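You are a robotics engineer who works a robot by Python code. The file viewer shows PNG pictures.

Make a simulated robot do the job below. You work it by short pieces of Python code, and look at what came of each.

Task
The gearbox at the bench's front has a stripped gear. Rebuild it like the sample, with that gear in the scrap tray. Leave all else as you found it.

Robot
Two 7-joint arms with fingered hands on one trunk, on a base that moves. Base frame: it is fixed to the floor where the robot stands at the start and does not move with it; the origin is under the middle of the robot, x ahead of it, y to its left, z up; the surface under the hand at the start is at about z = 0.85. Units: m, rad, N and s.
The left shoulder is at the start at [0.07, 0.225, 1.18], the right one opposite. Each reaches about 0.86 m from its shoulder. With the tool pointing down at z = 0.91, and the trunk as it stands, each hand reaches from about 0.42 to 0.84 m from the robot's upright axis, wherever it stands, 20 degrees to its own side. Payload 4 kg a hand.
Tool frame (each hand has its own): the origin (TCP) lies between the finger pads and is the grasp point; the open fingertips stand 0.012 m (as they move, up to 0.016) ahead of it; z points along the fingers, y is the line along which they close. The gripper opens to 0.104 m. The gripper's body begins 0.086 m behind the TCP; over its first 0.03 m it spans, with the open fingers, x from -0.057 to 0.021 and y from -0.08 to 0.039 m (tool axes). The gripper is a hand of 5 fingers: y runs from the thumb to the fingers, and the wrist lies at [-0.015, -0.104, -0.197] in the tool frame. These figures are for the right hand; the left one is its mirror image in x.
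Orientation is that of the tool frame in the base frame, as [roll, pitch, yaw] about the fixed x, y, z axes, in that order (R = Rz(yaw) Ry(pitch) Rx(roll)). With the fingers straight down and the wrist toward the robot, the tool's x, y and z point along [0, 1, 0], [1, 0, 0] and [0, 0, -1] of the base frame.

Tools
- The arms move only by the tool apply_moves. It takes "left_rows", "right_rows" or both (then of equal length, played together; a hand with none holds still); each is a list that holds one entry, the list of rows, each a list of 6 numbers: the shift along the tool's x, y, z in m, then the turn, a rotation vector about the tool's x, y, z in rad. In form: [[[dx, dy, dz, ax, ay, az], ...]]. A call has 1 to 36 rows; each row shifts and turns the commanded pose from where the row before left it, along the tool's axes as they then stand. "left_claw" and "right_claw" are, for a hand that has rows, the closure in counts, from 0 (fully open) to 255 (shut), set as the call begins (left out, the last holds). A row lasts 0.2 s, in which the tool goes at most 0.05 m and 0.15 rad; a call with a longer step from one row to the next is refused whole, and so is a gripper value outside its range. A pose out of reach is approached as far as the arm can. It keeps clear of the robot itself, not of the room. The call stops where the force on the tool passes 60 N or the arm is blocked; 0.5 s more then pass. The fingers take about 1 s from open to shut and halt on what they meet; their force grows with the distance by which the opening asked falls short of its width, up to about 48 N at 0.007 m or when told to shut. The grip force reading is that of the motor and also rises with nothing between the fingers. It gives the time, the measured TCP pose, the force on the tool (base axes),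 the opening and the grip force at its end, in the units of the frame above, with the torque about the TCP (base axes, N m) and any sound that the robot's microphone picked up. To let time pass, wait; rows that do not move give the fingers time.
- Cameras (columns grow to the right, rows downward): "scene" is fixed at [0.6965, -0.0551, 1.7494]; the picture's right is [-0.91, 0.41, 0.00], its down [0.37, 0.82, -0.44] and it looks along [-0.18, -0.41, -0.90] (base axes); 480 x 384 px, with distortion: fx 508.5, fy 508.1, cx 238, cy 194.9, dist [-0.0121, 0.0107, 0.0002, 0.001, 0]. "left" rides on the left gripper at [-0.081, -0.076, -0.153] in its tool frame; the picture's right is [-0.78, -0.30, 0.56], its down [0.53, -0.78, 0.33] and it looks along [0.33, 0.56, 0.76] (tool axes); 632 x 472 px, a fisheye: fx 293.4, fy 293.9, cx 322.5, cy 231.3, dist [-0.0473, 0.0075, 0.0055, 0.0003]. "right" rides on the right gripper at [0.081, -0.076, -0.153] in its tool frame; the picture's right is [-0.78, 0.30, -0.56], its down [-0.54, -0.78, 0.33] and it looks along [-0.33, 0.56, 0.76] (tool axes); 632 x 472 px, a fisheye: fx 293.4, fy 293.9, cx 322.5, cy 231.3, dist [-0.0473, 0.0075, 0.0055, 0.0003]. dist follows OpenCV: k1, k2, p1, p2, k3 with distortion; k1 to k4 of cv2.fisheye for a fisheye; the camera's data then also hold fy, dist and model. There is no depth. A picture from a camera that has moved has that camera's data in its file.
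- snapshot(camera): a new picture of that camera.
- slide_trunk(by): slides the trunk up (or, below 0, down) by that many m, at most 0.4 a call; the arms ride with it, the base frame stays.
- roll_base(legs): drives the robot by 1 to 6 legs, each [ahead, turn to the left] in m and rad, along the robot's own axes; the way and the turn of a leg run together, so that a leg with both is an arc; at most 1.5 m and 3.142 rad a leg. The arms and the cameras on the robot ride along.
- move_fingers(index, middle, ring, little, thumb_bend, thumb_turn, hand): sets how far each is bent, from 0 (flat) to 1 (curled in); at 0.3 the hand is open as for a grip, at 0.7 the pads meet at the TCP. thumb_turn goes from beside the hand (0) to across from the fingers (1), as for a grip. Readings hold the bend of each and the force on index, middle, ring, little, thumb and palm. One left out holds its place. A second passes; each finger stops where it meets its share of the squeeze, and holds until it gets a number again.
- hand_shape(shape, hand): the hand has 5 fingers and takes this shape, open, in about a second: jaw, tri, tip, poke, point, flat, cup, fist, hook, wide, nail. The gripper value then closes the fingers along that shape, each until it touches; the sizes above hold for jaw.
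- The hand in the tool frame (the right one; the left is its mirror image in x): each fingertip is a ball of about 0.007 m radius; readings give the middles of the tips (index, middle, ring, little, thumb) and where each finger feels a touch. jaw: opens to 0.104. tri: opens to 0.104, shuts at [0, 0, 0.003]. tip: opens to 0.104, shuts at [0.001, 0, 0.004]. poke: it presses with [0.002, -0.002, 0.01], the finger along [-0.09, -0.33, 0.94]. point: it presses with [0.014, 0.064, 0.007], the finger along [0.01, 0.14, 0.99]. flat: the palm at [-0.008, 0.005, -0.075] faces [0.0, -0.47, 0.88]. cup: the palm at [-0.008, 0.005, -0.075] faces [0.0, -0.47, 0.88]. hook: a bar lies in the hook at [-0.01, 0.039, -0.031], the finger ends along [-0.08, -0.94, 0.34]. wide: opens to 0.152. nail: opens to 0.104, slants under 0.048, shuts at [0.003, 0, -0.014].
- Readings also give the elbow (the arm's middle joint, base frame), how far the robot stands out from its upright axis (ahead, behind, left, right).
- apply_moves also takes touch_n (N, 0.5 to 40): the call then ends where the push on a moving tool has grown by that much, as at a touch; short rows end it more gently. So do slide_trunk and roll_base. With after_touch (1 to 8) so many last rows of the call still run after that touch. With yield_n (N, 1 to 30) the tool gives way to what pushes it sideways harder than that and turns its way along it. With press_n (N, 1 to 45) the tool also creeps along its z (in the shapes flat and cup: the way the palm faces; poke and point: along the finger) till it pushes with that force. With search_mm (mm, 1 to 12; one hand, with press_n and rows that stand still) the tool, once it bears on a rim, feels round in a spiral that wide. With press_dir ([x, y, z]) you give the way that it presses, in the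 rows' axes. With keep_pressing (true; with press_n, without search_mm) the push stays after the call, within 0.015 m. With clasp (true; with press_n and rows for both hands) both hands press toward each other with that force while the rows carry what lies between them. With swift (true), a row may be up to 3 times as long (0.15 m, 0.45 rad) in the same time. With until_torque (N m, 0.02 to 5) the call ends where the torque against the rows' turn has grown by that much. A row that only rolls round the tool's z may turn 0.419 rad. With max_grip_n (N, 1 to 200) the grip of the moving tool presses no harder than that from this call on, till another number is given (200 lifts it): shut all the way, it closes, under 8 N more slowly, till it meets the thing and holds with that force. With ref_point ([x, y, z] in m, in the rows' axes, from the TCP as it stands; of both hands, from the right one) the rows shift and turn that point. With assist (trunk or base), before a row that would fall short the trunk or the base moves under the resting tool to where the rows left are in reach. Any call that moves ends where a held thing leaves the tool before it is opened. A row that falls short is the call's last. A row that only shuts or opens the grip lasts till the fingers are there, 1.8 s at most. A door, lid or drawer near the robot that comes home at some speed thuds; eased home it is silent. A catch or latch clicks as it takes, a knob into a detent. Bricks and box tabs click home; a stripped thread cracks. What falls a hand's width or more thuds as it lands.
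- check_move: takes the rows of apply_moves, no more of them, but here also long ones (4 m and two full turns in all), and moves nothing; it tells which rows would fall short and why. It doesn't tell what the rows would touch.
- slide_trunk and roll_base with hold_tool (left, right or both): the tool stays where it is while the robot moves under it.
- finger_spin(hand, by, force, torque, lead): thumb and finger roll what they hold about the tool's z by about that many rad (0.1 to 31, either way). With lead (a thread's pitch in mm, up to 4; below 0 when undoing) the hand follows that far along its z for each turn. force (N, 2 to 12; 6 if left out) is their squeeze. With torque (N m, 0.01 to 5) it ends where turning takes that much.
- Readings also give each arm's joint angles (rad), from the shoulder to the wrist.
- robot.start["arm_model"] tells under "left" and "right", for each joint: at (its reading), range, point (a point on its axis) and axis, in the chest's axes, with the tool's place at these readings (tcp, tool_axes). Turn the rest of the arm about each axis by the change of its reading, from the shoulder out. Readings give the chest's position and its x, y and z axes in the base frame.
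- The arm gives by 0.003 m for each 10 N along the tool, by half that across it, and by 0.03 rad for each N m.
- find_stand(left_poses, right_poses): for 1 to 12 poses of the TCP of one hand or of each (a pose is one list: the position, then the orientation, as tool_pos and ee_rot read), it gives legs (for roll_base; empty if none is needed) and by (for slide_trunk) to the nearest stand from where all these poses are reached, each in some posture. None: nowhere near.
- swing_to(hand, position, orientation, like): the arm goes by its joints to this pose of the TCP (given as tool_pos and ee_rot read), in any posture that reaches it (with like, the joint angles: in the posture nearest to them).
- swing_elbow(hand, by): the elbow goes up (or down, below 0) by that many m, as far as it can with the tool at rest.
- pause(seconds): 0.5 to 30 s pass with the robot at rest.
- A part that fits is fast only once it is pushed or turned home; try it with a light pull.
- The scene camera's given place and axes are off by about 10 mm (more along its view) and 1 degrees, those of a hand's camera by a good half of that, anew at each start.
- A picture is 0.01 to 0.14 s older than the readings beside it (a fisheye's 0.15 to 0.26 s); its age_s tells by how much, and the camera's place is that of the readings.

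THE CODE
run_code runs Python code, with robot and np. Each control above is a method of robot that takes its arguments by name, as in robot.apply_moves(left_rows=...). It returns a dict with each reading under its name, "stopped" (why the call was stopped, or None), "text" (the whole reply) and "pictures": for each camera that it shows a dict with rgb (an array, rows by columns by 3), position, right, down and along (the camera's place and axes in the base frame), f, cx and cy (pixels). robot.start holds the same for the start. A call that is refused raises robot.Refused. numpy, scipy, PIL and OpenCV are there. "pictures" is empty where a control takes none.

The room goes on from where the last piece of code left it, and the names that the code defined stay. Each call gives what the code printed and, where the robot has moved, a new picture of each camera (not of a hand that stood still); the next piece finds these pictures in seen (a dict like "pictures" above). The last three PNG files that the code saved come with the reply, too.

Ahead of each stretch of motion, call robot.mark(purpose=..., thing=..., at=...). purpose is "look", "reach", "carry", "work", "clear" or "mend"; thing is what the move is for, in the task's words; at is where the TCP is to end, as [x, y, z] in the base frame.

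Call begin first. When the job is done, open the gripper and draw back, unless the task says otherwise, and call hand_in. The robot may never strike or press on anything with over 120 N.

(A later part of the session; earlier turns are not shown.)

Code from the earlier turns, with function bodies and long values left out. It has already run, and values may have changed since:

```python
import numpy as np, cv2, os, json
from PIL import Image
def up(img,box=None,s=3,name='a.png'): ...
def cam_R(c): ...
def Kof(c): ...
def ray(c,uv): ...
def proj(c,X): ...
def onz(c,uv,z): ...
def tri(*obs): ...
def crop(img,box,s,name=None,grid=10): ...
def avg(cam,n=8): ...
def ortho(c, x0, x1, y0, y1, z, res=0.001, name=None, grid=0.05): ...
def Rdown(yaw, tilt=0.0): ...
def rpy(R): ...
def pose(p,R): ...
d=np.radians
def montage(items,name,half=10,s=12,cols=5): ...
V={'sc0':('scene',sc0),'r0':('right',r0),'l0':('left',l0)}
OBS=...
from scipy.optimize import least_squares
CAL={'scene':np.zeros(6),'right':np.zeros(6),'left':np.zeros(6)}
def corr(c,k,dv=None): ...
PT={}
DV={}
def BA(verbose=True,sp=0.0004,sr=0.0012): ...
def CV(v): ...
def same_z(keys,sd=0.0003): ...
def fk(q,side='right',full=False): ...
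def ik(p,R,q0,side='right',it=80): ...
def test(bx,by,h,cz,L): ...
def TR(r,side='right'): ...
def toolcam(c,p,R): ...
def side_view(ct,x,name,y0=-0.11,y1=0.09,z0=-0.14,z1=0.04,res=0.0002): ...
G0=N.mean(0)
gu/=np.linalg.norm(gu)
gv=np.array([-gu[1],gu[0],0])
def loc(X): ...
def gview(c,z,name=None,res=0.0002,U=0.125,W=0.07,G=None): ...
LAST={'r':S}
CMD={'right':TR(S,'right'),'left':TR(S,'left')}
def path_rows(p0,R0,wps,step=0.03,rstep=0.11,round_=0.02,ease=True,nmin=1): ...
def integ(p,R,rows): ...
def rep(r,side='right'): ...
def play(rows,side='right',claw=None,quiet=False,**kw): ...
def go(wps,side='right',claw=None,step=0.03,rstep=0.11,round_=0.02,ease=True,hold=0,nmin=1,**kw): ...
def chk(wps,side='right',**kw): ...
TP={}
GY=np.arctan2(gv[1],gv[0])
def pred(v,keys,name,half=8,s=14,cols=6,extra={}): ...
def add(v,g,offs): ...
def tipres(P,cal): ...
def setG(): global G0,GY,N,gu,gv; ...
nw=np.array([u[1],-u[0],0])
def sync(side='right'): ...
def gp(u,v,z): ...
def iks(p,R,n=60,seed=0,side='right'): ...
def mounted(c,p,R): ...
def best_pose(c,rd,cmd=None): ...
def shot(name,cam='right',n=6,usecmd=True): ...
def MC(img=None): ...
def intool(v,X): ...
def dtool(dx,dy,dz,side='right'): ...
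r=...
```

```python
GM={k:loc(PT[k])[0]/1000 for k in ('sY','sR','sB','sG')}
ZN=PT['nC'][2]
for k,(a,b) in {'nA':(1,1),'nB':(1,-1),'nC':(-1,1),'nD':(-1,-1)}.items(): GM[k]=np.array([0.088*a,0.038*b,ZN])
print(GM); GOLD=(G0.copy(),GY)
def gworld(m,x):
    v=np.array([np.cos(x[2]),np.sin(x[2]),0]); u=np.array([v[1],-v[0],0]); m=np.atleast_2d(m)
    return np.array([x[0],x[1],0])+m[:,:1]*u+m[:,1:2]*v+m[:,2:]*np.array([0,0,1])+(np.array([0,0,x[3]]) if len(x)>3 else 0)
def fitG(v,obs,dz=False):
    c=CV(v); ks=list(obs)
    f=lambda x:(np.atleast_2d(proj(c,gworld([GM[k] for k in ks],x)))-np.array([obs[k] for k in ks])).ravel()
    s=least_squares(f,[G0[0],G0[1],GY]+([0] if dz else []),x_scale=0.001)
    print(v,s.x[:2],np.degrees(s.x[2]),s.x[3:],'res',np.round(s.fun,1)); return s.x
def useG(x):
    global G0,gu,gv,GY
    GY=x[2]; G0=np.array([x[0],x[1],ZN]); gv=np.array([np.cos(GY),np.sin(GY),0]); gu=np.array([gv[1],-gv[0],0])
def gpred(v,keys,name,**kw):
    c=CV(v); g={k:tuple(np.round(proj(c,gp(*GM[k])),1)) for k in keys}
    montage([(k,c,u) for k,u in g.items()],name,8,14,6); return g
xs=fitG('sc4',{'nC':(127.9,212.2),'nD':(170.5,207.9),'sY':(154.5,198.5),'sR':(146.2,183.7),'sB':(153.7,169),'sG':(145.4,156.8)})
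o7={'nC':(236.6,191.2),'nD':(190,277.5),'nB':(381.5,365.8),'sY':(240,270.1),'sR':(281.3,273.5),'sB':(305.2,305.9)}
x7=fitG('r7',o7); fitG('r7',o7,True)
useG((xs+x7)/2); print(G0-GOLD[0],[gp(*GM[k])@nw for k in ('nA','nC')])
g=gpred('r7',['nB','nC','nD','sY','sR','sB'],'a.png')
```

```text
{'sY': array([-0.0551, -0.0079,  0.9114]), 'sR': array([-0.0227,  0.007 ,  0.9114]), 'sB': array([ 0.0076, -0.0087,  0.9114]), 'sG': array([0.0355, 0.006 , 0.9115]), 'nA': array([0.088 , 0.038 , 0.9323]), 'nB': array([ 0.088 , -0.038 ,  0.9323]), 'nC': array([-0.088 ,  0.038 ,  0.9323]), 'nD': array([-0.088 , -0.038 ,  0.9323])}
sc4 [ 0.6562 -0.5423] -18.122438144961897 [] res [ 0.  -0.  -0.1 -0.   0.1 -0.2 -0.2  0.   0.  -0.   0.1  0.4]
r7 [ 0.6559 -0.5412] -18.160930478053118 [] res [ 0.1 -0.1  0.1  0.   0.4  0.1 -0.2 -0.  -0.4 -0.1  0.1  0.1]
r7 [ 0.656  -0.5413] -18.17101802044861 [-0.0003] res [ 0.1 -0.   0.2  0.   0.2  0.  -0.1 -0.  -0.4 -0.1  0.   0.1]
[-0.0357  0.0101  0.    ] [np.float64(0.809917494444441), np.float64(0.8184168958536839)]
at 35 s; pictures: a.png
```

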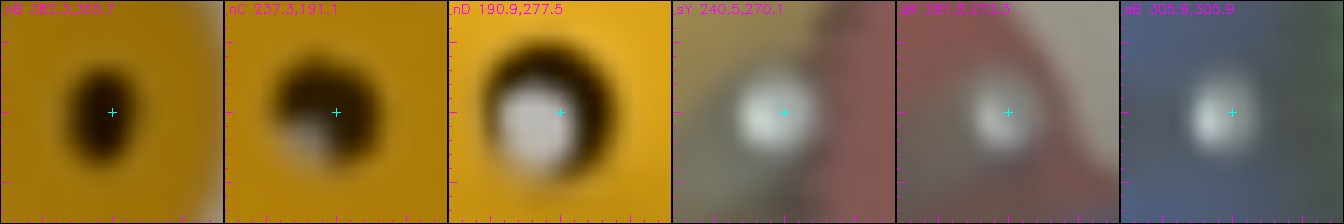

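```python
useG(np.r_[x7*0.7+xs*0.3])
Gold=(GOLD[0],np.array([np.sin(GOLD[1]),-np.cos(GOLD[1]),0]),np.array([np.cos(GOLD[1]),np.sin(GOLD[1]),0]))
def topv(c,ctr,z,half=0.035,res=0.00016,ax=None,circ=(),gam=0.7):
    u_,v_=ax if ax is not None else (np.array([0,-1.,0]),np.array([1.,0,0]))
    us=np.arange(-half,half,res); UU,VV=np.meshgrid(us,-us)
    X=np.array(ctr,float)+UU.ravel()[:,None]*u_+VV.ravel()[:,None]*v_; X[:,2]=z
    uv=proj(c,X).reshape(UU.shape+(2,)).astype(np.float32)
    o=cv2.remap(c['rgb'],uv[...,0],uv[...,1],cv2.INTER_CUBIC); o=np.clip(255*(o/255.)**gam,0,255).astype(np.uint8)
    n=half/res
    for a in np.arange(-0.05,0.051,0.005):
        for b in np.arange(-0.05,0.051,0.005):
            cv2.drawMarker(o,(int(round(n+a/res)),int(round(n+b/res))),(255,0,255),cv2.MARKER_CROSS,1 if (abs(a)+abs(b))>1e-6 else 9,1)
    for r_ in circ: cv2.circle(o,(int(round(n)),int(round(n))),int(round(r_/res)),(0,255,255),1)
    return o
def sheet(tiles,name,cols=3):
    tiles=list(tiles)
    while len(tiles)%cols: tiles.append(np.zeros_like(tiles[0]))
    Image.fromarray(np.vstack([np.hstack(tiles[i:i+cols]) for i in range(0,len(tiles),cols)])).save(name)
mc=Gold[0]+0.063*Gold[1]-0.006*Gold[2]
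sheet([topv(CV(v),mc,z,ax=Gold[1:],circ=(0.013,0.017)) for z in (0.96,0.922) for v in ('sc0','r3','r4')],'a.png')
```

```text
at 35 s; pictures: a.png
```

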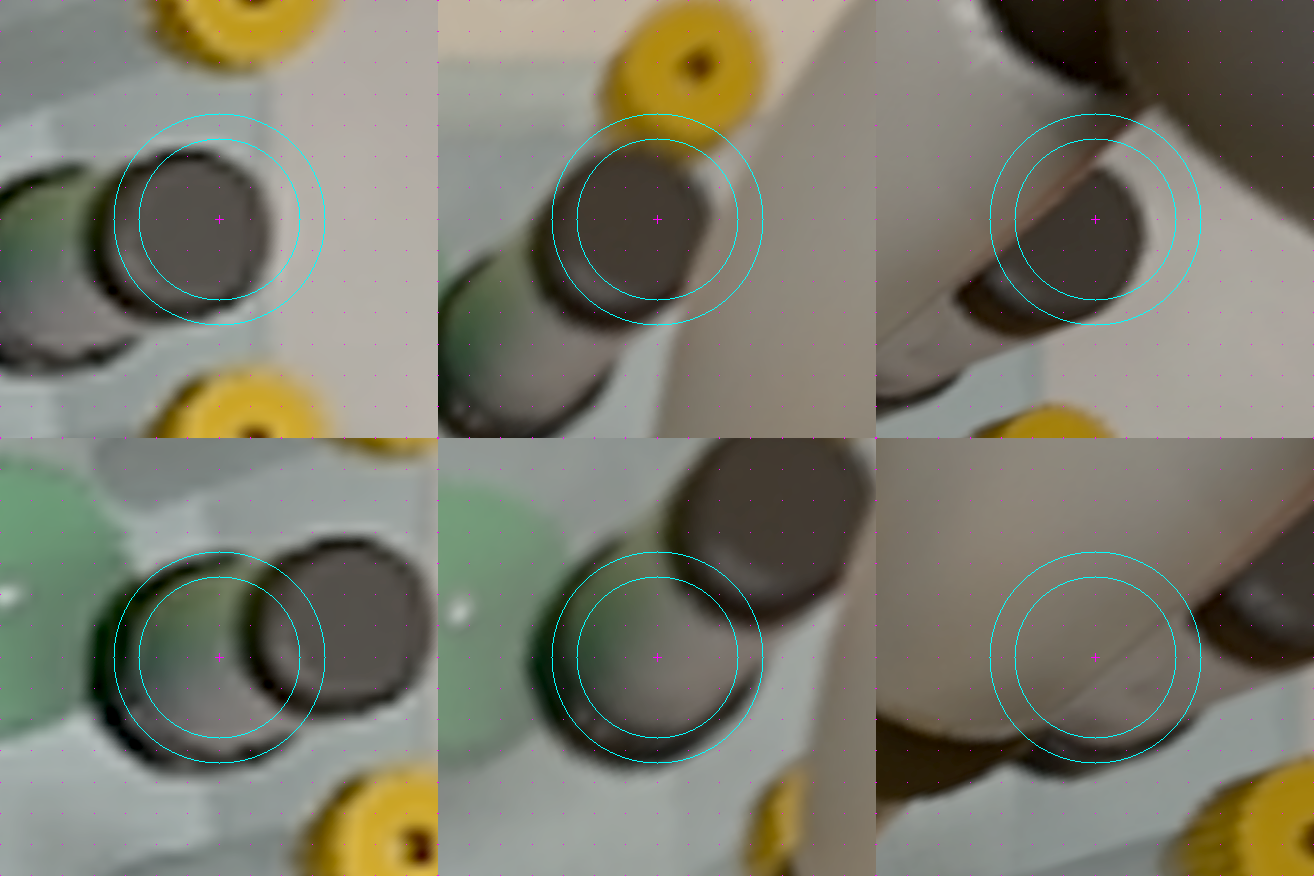

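```python
GM['M']=np.array([0.0593,-0.0073,0.958])
def claw_for(gap): return int(round(255*(1-gap/0.104)))
tg=gp(0.0593,-0.0073,0.972)
robot.mark(purpose='reach',thing='motor',at=[float(v) for v in gp(0.0593,-0.0073,0.946)])
r=robot.hand_shape(shape='tri',hand='right'); LAST['r']=r; print(r['right_fingertips'],r['right_bend'])
r=go([(gp(0.01,-0.003,0.978),Rdown(GY)),(tg,Rdown(GY))],claw=claw_for(0.048),step=0.02,hold=1); print(r['right_fingertips'],r['right_bend'],r['right_joint angles'])
c=shot('r8',n=3); crop(c['rgb'],(160,120,480,420),4,'b.png',20)
```

```text
[[0.0087, 0.0576, 0.0027], [-0.0094, 0.0598, 0.0035], [-0.0252, -0.0081, -0.0503], [-0.0361, -0.0092, -0.0555], [0.0001, -0.0588, 0.0023]] [0.3, 0.3, 0.92, 0.92, 0.33, 0.97]
t=38.8 stop: None | p [ 0.6295 -0.5947  0.9717] yaw -18.4 err [-1.1  0.9 -0.3] [ 0.23 -0.04 -0.23] F [-0.4, 0.1, 0.9] T [0.01, 0.01, -0.02] gap 0.0481 ff [0.1, 0.0, 0.0, 0.1, 0.0, 0.0]
[[0.0089, 0.0313, 0.0039], [-0.009, 0.0307, 0.0045], [-0.0252, -0.0065, -0.0548], [-0.0358, -0.0081, -0.0623], [0.0003, -0.0324, 0.0028]] [0.52, 0.51, 0.95, 0.96, 0.5, 1.0] [1.178, 1.105, -0.929, 1.037, 1.157, -1.089, 0.194]
at 39 s; pictures: scene, right, b.png
```

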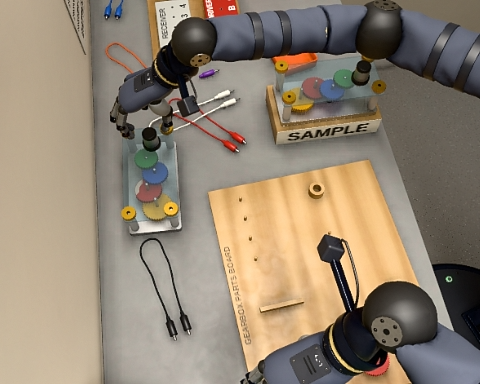

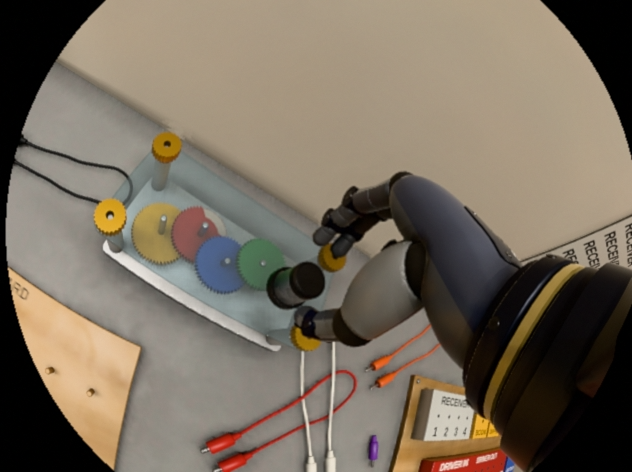

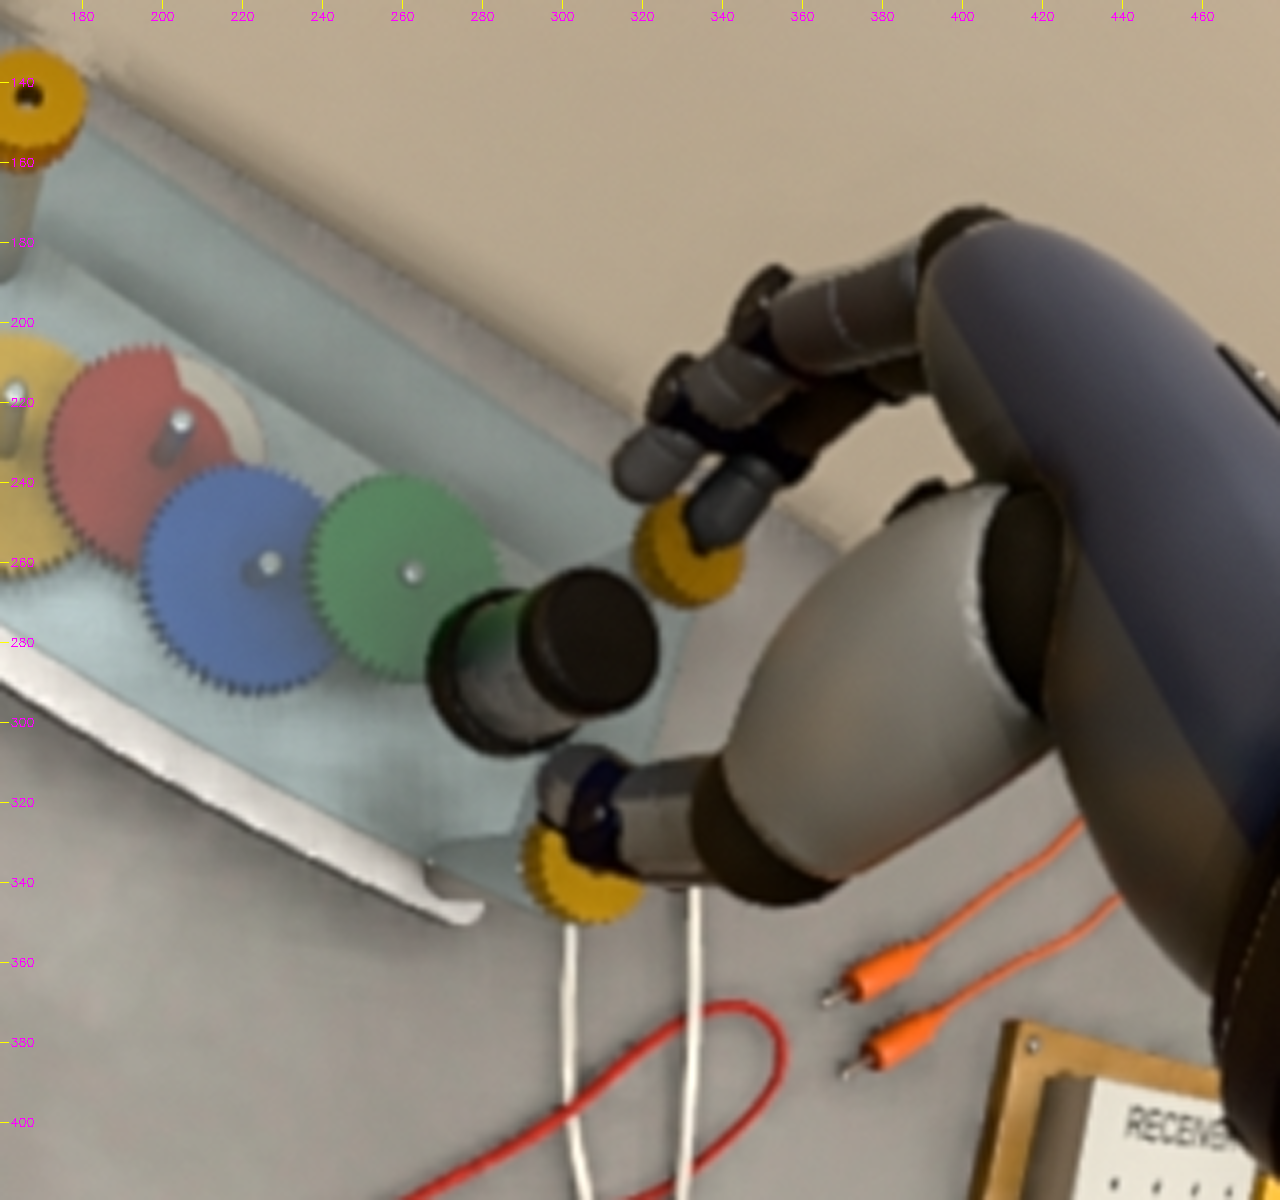

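```python
def circ3(ctr,r_,n=72,ax=np.eye(3)):
    a=np.linspace(0,2*np.pi,n); return np.array(ctr)+r_*(np.cos(a)[:,None]*ax[:,0]+np.sin(a)[:,None]*ax[:,1])
def overlay(c,curves,box,s,name=None,gam=0.65,pts=()):
    img=np.clip(255*(c['rgb']/255.)**gam,0,255).astype(np.uint8)
    o=crop(img,box,s,None,10)
    for cu in curves:
        for u in np.atleast_2d(proj(c,cu)):
            cv2.circle(o,(int(round((u[0]-box[0]+.5)*s)),int(round((u[1]-box[1]+.5)*s))),1,(255,0,255),-1)
    for u,r_ in pts: cv2.circle(o,(int(round((u[0]-box[0]+.5)*s)),int(round((u[1]-box[1]+.5)*s))),int(r_*s),(0,255,0),1)
    if name: Image.fromarray(o).save(name)
    return o
def tipcircles(ft,idx=(0,1,4)):
    m=MC(); return [(proj(m,ft[i]),0.007*293/np.linalg.norm(np.array(ft[i])-m['position'])) for i in idx]
o8={'nC':(166.3,143.7),'nD':(110.5,216),'sY':(163,217.8),'sR':(204.8,224.8),'sB':(226.7,260),'sG':(262.3,262.6)}
x8=fitG('r8',o8); useG(x8)
m=gp(*GM['M']); print(intool('r8',m))
overlay(CV('r8'),[circ3(m,0.013),circ3(m-[0,0,0.037],0.017),circ3(m-[0,0,0.04],0.017)],(250,215,370,340),9,'a.png',pts=tipcircles(TP['r8'][1]))
```

```text
r8 [ 0.6562 -0.541 ] -17.730265846246226 [] res [-0.2 -0.4 -1.7 -0.7  0.2  0.3  0.   0.3  0.9  0.3  0.9 -0.1]
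[[0.0003 0.001  0.0139]]
at 39 s; pictures: a.png
```

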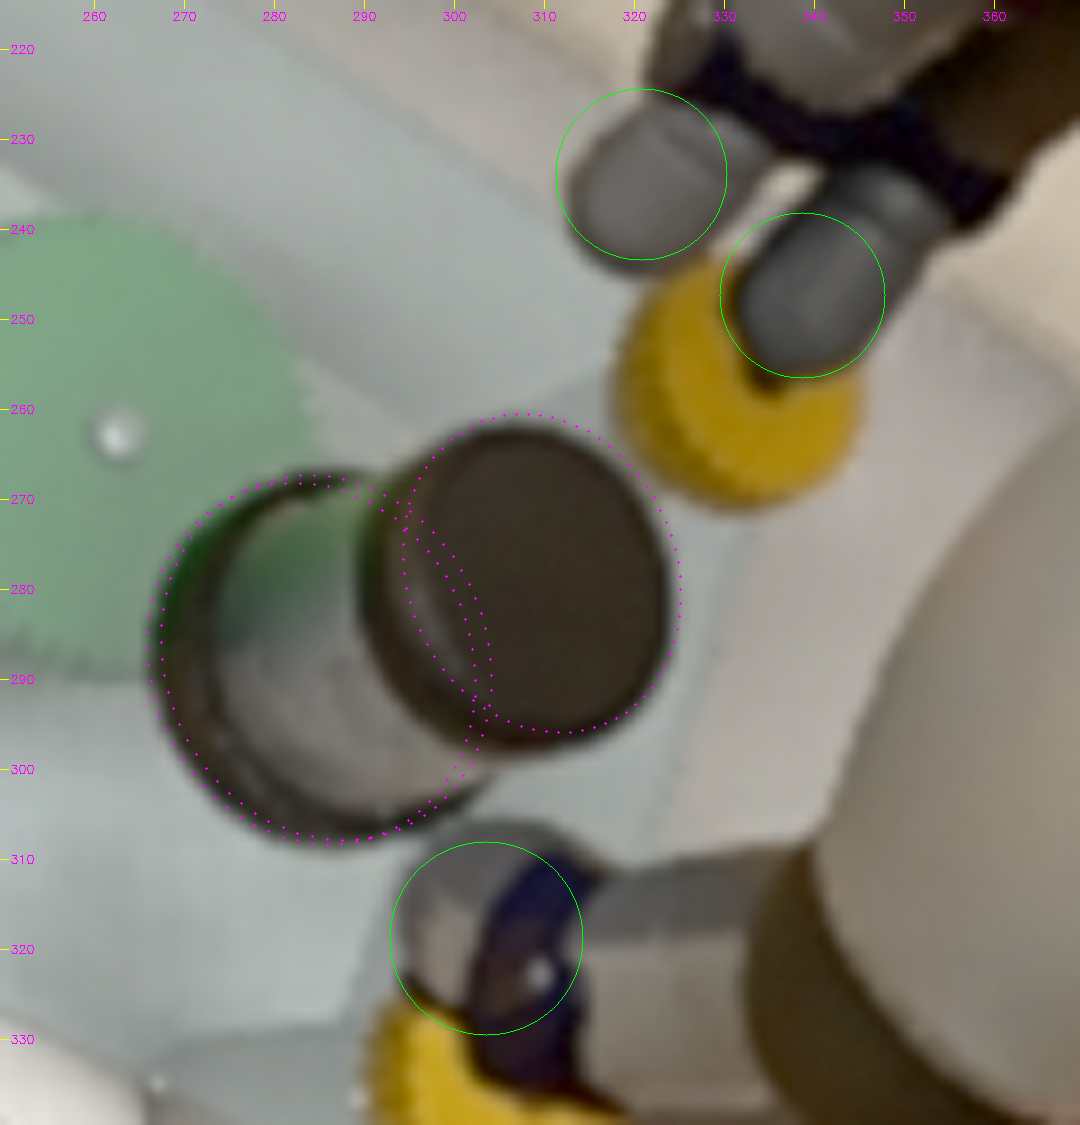

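```python
useG(np.r_[x7*0.7+xs*0.3])
r=go([dtool(0.0003,0,0.023)],step=0.008,ease=False)
r=play([[0.]*6]*4,claw=255,max_grip_n=10); print(r['right_fingertips'],r.get('right_touch'),r['right_gripper_force'],r['right_mean force'])
PM_GRASP=CMD['right']
c=shot('r9',n=2)
robot.mark(purpose='carry',thing='motor',at=[float(v) for v in dtool(0,0,-0.008)[0]])
r=go([dtool(0,0,-0.008)],step=0.002,ease=False,touch_n=6,hold=2); print(r['right_fingertips'],r.get('right_touch'),r['right_gripper_force'],r.get('right_mean force'))
c=shot('r10',n=2)
Image.fromarray(np.hstack([overlay(V[k][1],[],(250,215,370,340),6) for k in ('r9','r10')])).save('a.png')
```

```text
t=39.8 stop: None | p [ 0.6307 -0.5961  0.9489] yaw -18.4 err [ 0.  -0.8 -0.1] [ 0.23 -0.04 -0.23] F [0.7, 0.0, -0.6] T [0.02, -0.02, 0.0] gap 0.0479 ff [0.0, 0.1, 0.1, 0.0, 0.0, 0.1]
t=42.0 stop: None | p [ 0.6299 -0.5946  0.9484] yaw -18.3 err [-0.8  0.7 -0.6] [ 0.23 -0.04 -0.17] F [-1.0, 1.3, 0.3] T [-0.02, 0.03, -0.01] gap 0.0198 ff [3.9, 2.5, 0.0, 0.0, 7.5, 0.0]
[[0.0084, 0.0158, 0.0045], [-0.0085, 0.0147, 0.0046], [-0.0248, -0.0071, -0.0621], [-0.0363, -0.0068, -0.0683], [-0.0003, -0.0204, 0.0032]] [[0.0067, 0.0122, 0.0044], [-0.0056, 0.0113, 0.0051], None, None, [0.0014, -0.0155, 0.0034]] 8.1 [-0.17, 0.13, -0.21]
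t=43.6 stop: None | p [ 0.631  -0.5942  0.9568] yaw -18.4 err [ 0.3  1.1 -0.2] [ 0.23 -0.04 -0.23] F [1.3, 0.0, -0.9] T [0.01, 0.03, 0.0] gap 0.019 ff [4.9, 4.1, 0.1, 0.0, 9.5, 0.0]
[[0.0084, 0.0158, 0.0045], [-0.0088, 0.0146, 0.0029], [-0.0244, -0.0046, -0.0653], [-0.037, -0.0055, -0.0702], [0.0008, -0.0196, 0.0026]] [[0.007, 0.0123, 0.0045], [-0.0064, 0.0112, 0.003], None, None, [0.0003, -0.0156, 0.0041]] 10.3 [-0.78, -0.01, -0.9]
at 44 s; pictures: scene, right, a.png
```

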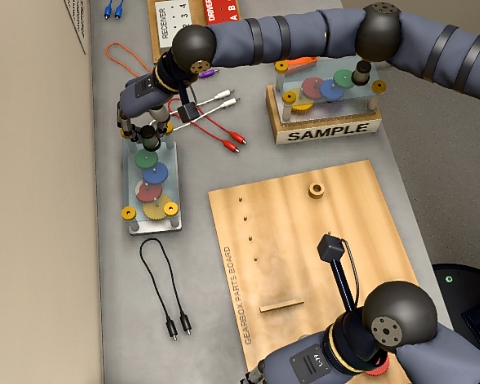

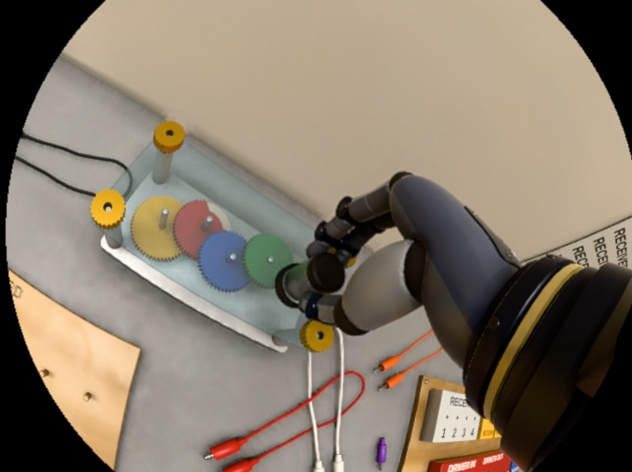

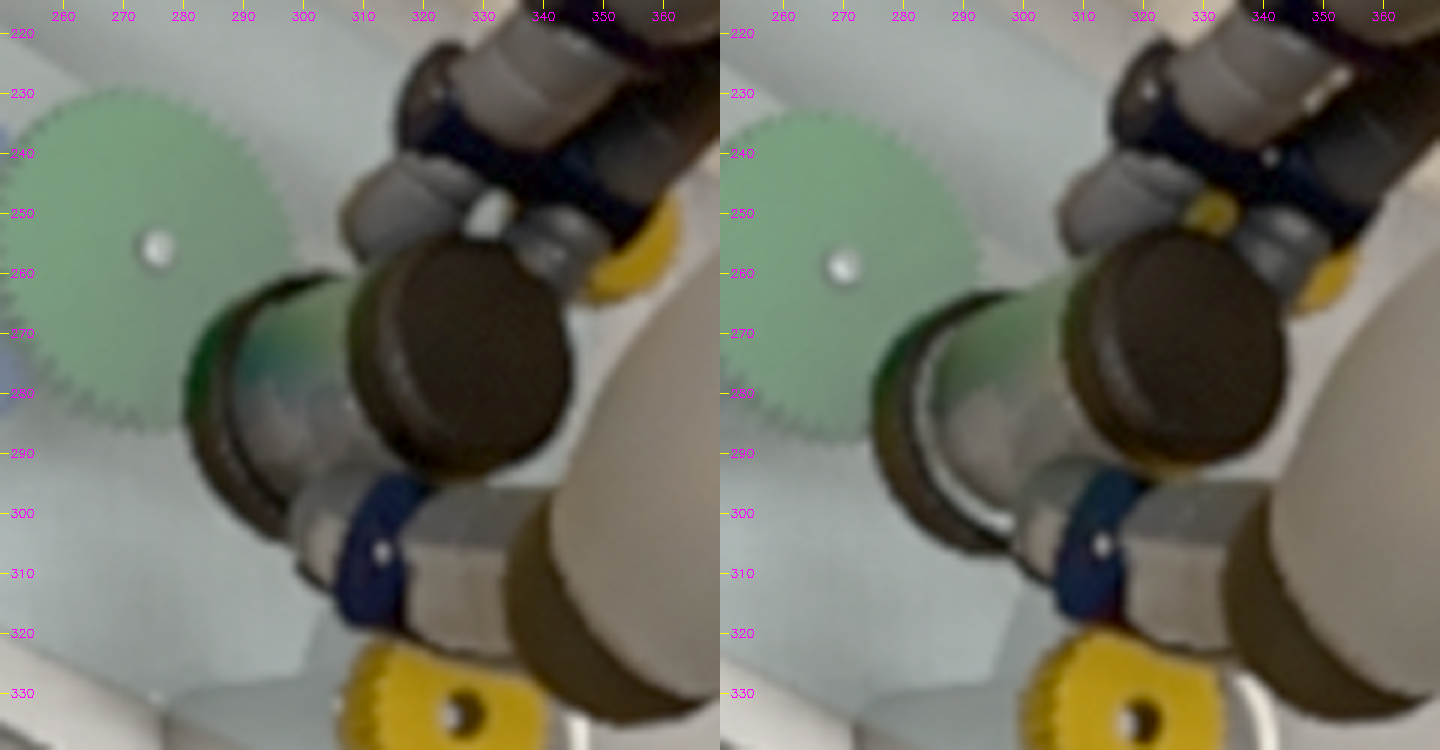

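```python
RING=PT['ring'].copy(); YR=d(45)
hover=(np.r_[RING[:2],RING[2]+0.032+0.04],Rdown(YR))
robot.mark(purpose='carry',thing='motor',at=[float(v) for v in hover[0]])
r=go([dtool(0,0,-0.038)],step=0.012,hold=1)
c=shot('r11',n=3); overlay(c,[],(210,215,370,340),8,'a.png')
chk([(np.array([0.55,-0.53,1.0]),Rdown(d(0))),(np.r_[RING[:2]+[0.02,-0.01],0.985],Rdown(YR)),hover])
```

```text
t=44.7 stop: None | p [ 0.6319 -0.597   0.9937] yaw -18.3 err [ 1.2 -1.7 -1.3] [ 0.12 -0.   -0.17] F [0.6, 0.2, -0.3] T [-0.01, 0.0, 0.0] gap 0.019 ff [5.3, 4.3, 0.0, 0.1, 9.4, 0.0]
16 every row is in reach
right fingertips at the last pose, as now bent (base frame): [[0.374, -0.379, 0.943], [0.386, -0.392, 0.944], [0.383, -0.417, 1.012], [0.392, -0.426, 1.017], [0.355, -0.41, 0.944]]
at 45 s; pictures: scene, right, a.png
```

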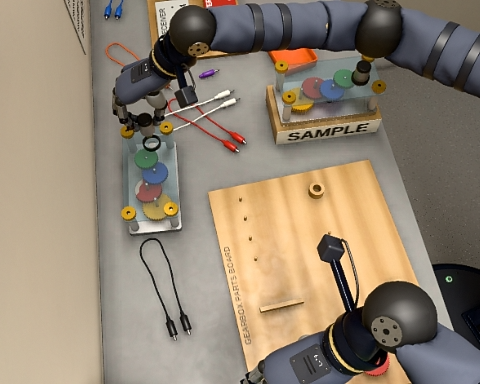

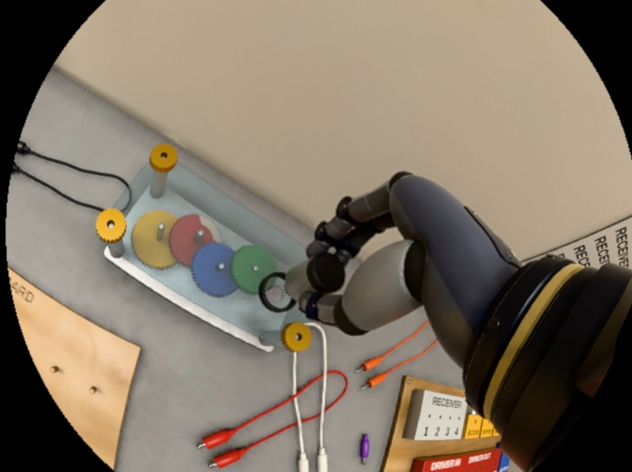

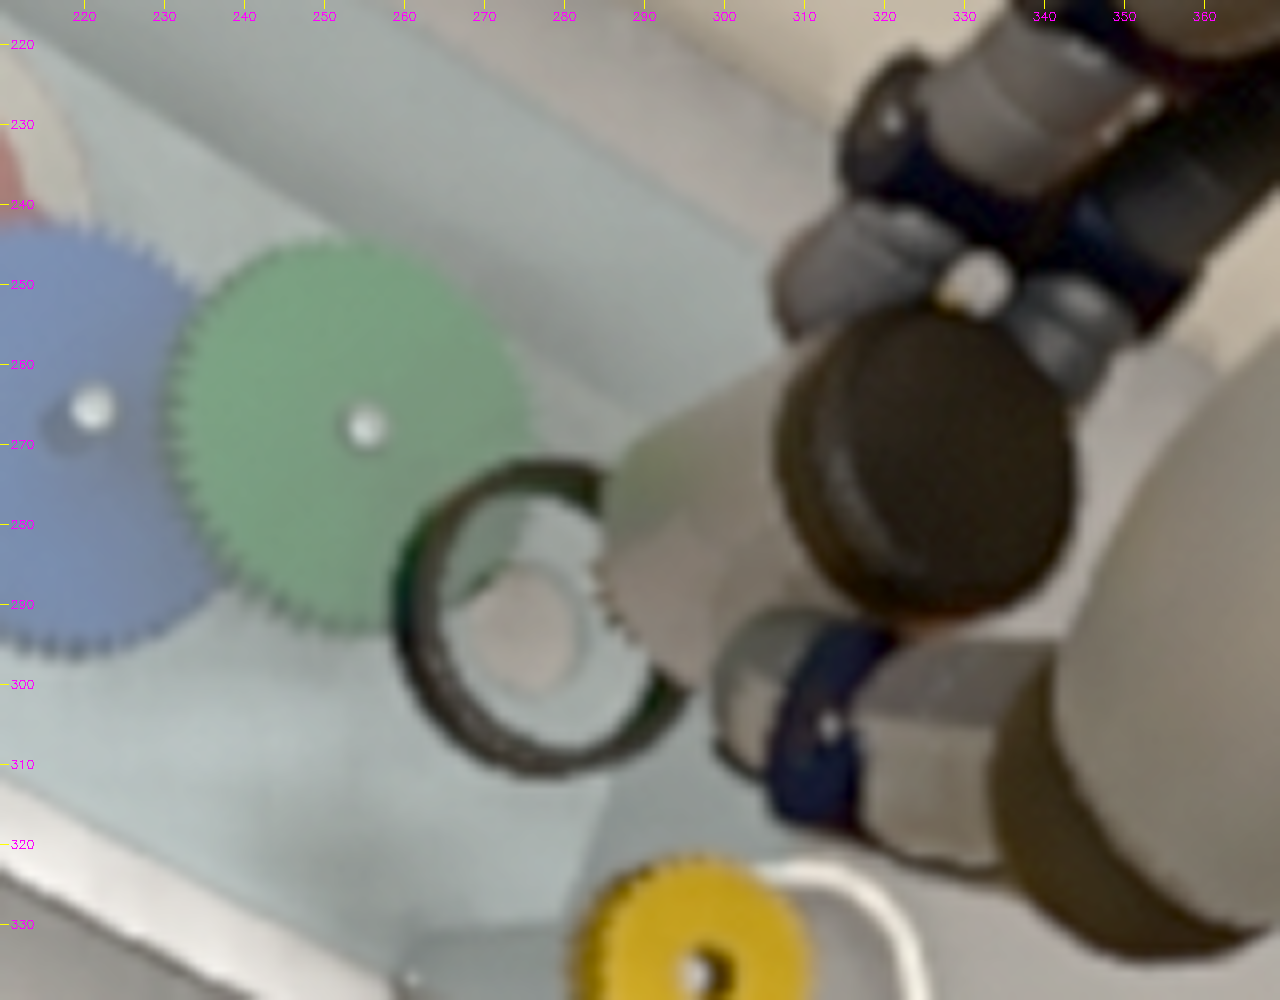

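```python
hover=(np.r_[RING[:2],RING[2]+0.031+0.028],Rdown(YR))
r=go([(np.array([0.55,-0.53,1.0]),Rdown(d(0))),(np.r_[RING[:2]+[0.02,-0.01],0.98],Rdown(YR)),hover],hold=1); print(r['right_joint angles'],r['right_elbow'])
c=shot('r12',n=3)
g=pred('r12',['ring','g1','g2','g3','p1','p2','p3','p4','bTR','bTL','bBR','spare','r1a','r1b'],'a.png')
up(c['rgb'],None,2.2,'b.png')
```

```text
t=48.3 stop: None | p [ 0.3673 -0.3974  0.934 ] yaw 45.2 err [-1.5 -1.1 -0.7] [0.06 0.02 0.16] F [0.9, 0.2, -0.8] T [0.03, -0.01, -0.01] gap 0.0192 ff [6.9, 4.7, 0.1, 0.1, 9.4, 0.0]
[0.93, 1.843, -1.23, 2.11, 2.014, -0.71, -0.752] [0.0178, -0.5473, 1.2306]
at 48 s; pictures: scene, right, a.png, b.png
```

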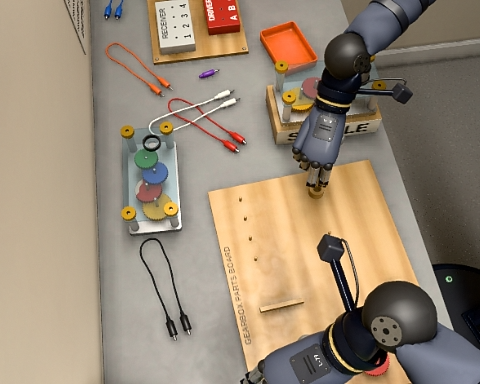

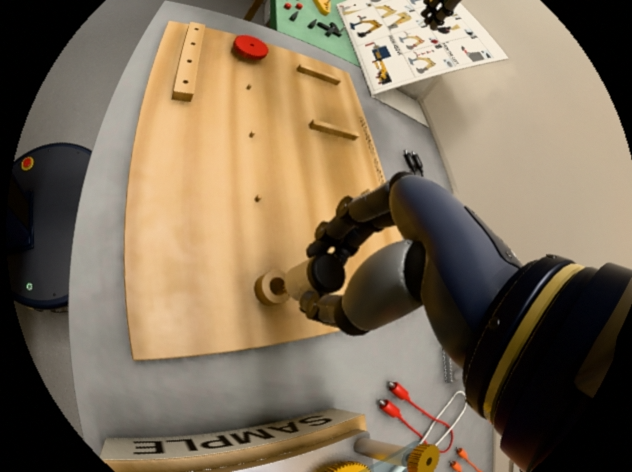

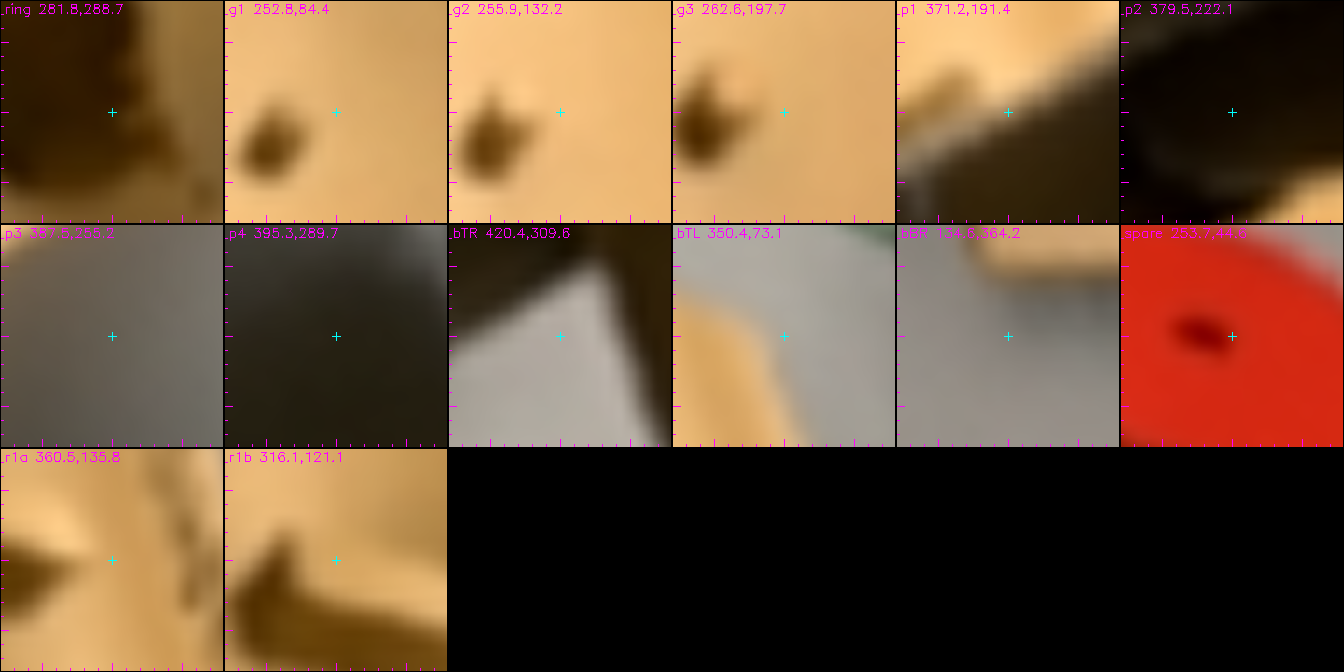

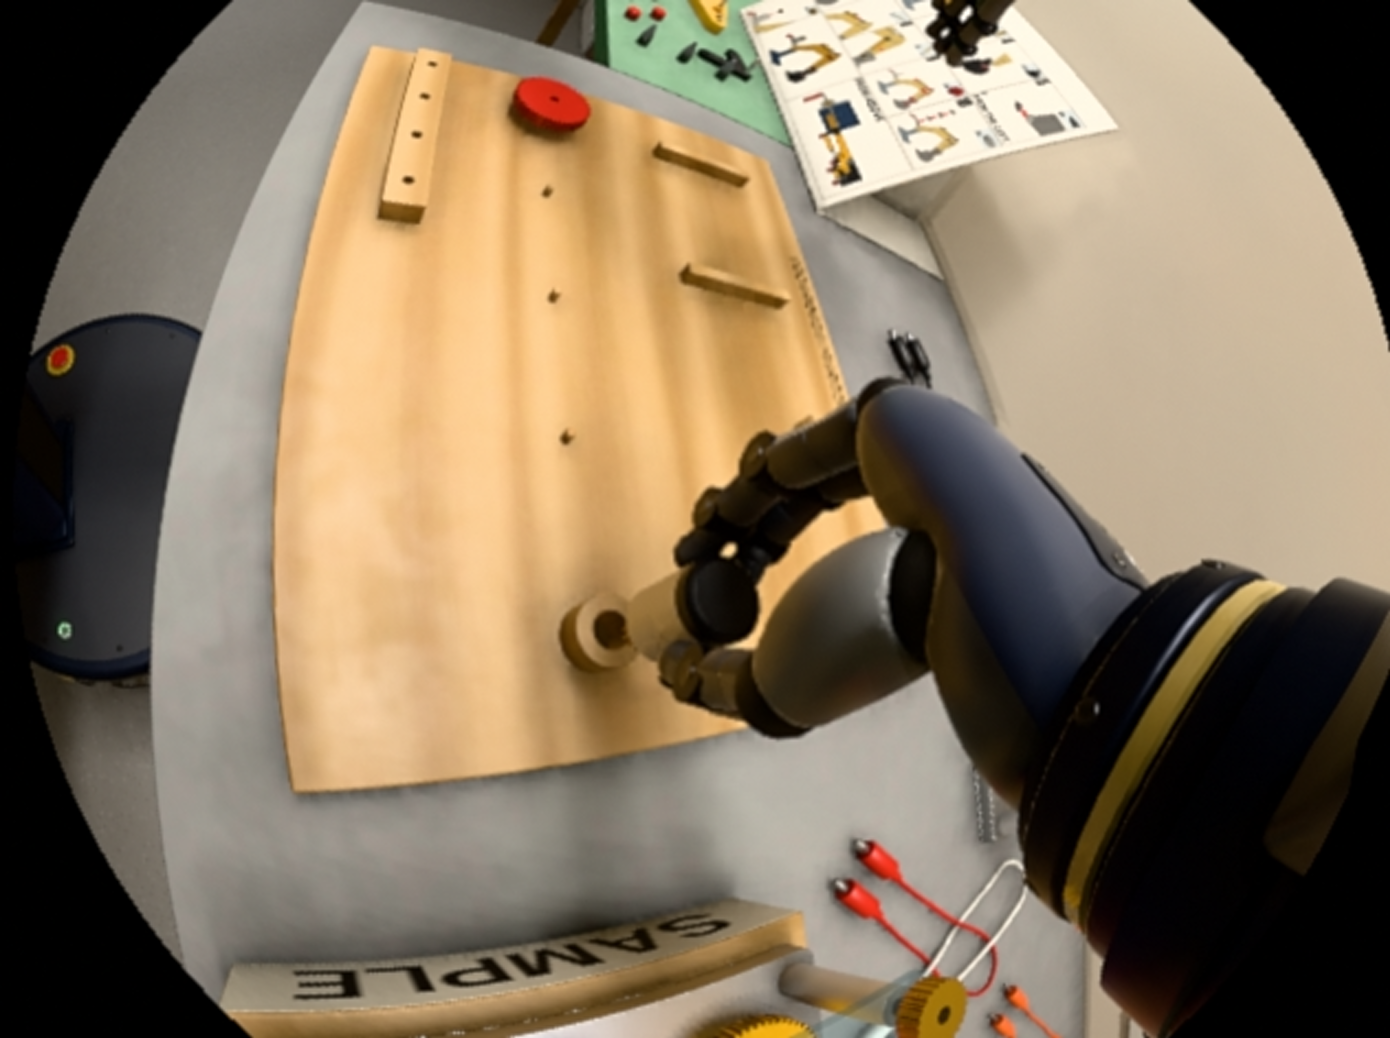

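```python
add('r12',g,{'g1':(-2.9,0),'g2':(-3.35,-.65),'g3':(-3.3,-1.9),'bTL':(-1.6,-1.0),'bBR':(-1.65,-4.85),'spare':(-2.05,-.1)})
OBS['r12']['ring']=(277.6,285.5)
BA(False,sp=0.0007,sr=0.002); print(CAL,DV['r12'],PT['ring'],PT['nC'],PT['bTR'])
rt=intool('r12',PT['ring'])[0]; print(rt)
mt=np.array([0.0,0.0005,-0.009])
overlay(MC(V['r12'][1]['rgb']),[circ3(rt,0.015),circ3(rt,0.007),circ3(mt,0.0125),circ3(mt+[0,0,0.04],0.0125,40)],(245,235,355,320),12,'a.png',gam=0.5)
overlay(MC(V['r11'][1]['rgb']),[circ3(mt,0.0125),circ3(mt+[0,0,0.04],0.0125,40),circ3(mt+[0,0,0.055],0.006,40)],(245,235,355,320),12,'b.png',gam=0.5)
```

```text
{'scene': array([ 0.004 ,  0.0038, -0.0163, -0.0001,  0.0023,  0.0064]), 'right': array([-0.0016,  0.0061, -0.013 ,  0.0027,  0.0142,  0.0073]), 'left': array([-0.0033, -0.0051,  0.0008,  0.0037,  0.0035, -0.0047])} [ 0.0004 -0.0011  0.0014 -0.0011 -0.0006 -0.0011] [ 0.3673 -0.3943  0.8746] [ 0.7572 -0.4807  0.9328] [ 0.5628 -0.4856  0.8558]
[0.0045 0.0022 0.061 ]
at 48 s; pictures: a.png, b.png
```

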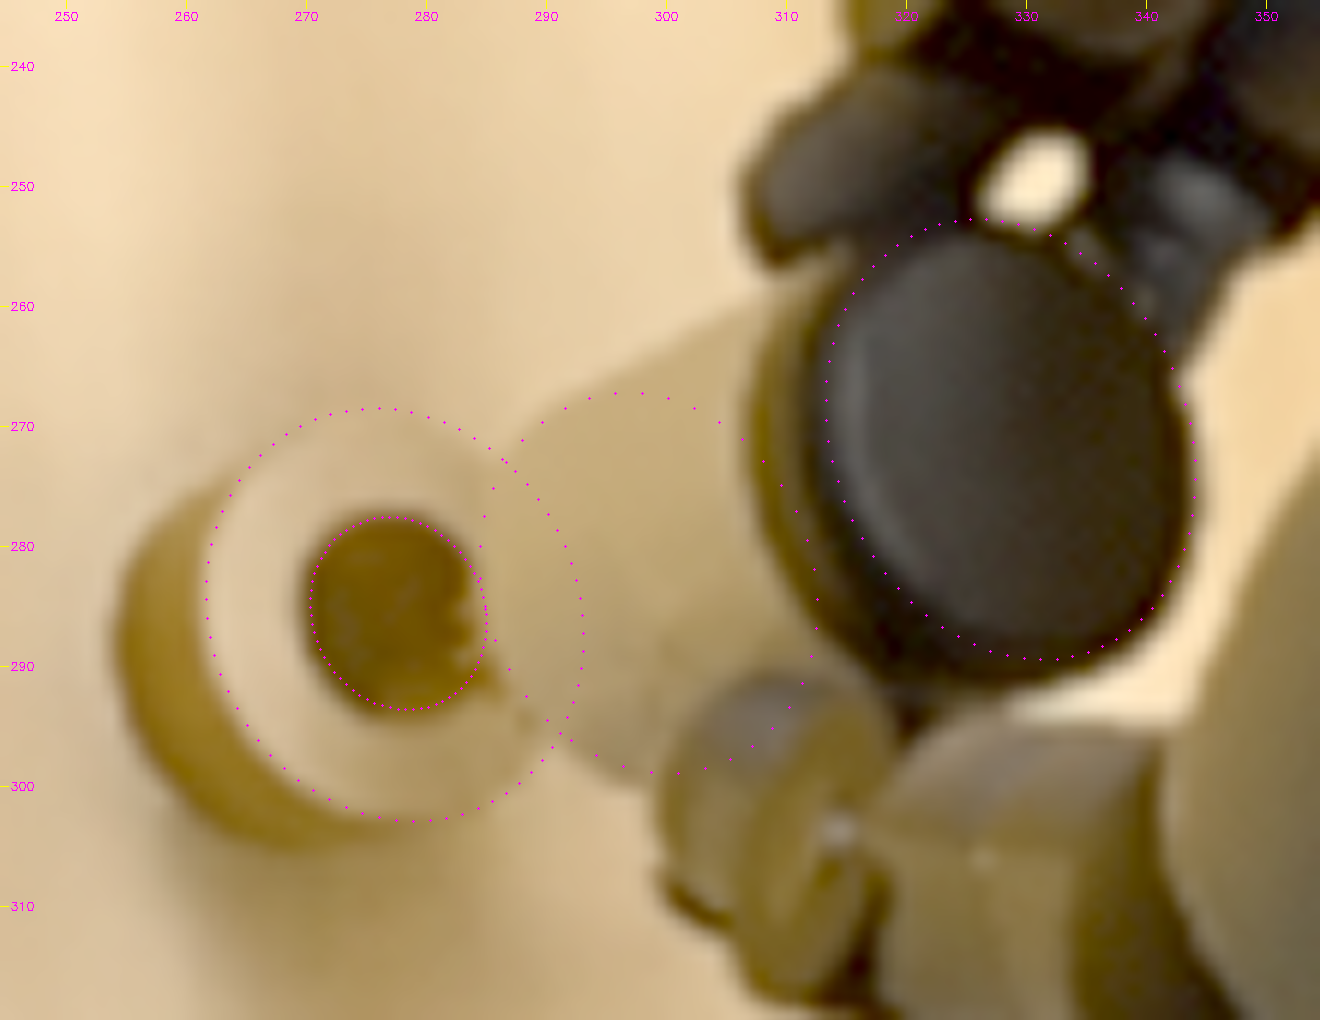

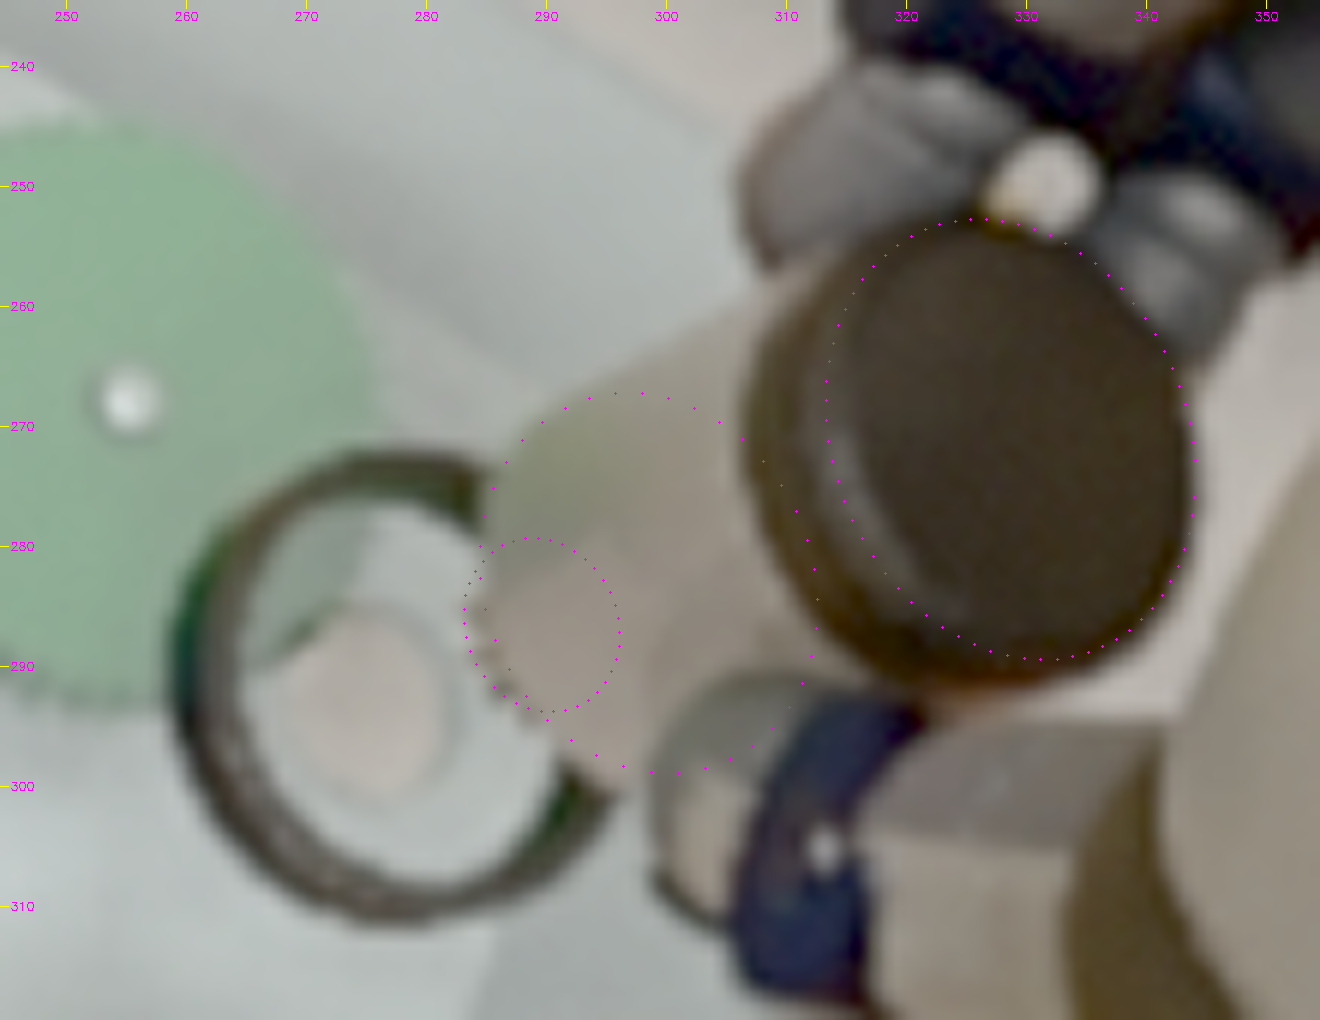

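```python
p0=CMD['right'][0].copy()
robot.mark(purpose='carry',thing='motor',at=[float(v) for v in dtool(0.0042,0.0025,0.030)[0]])
r=go([dtool(0.0042,0.0025,0.007),dtool(0.0042,0.0025,0.034)],step=0.003,round_=0.001,ease=False,touch_n=2.5)
print('went down',p0[2]-TR(r)[0][2]); print([l for l in r['text'].split('\n') if 'sound' in l or 'stop' in l])
c=shot('r13',n=2,usecmd=False); overlay(c,[],(245,235,355,320),10,'a.png',gam=0.5)
```

```text
t=51.4 stop: stopped in row 12 (right hand): the force on the tool changed by as much as was asked; the commanded pose now lies on the row's line, as far along as the tool got | p [ 0.3665 -0.3922  0.9052] yaw 45.2 err [0. 0. 0.] [0. 0. 0.] F [0.0, -0.1, 0.0] T [0.03, -0.01, 0.01] gap 0.0182 ff [6.6, 4.5, 0.0, 0.0, 10.0, 0.0]
went down 0.029520887370539928
["stopped in row 12 (right hand): the force on the tool changed by as much as was asked; the commanded pose now lies on the row's line, as far along as the tool got"]
at 51 s; pictures: scene, right, a.png
```

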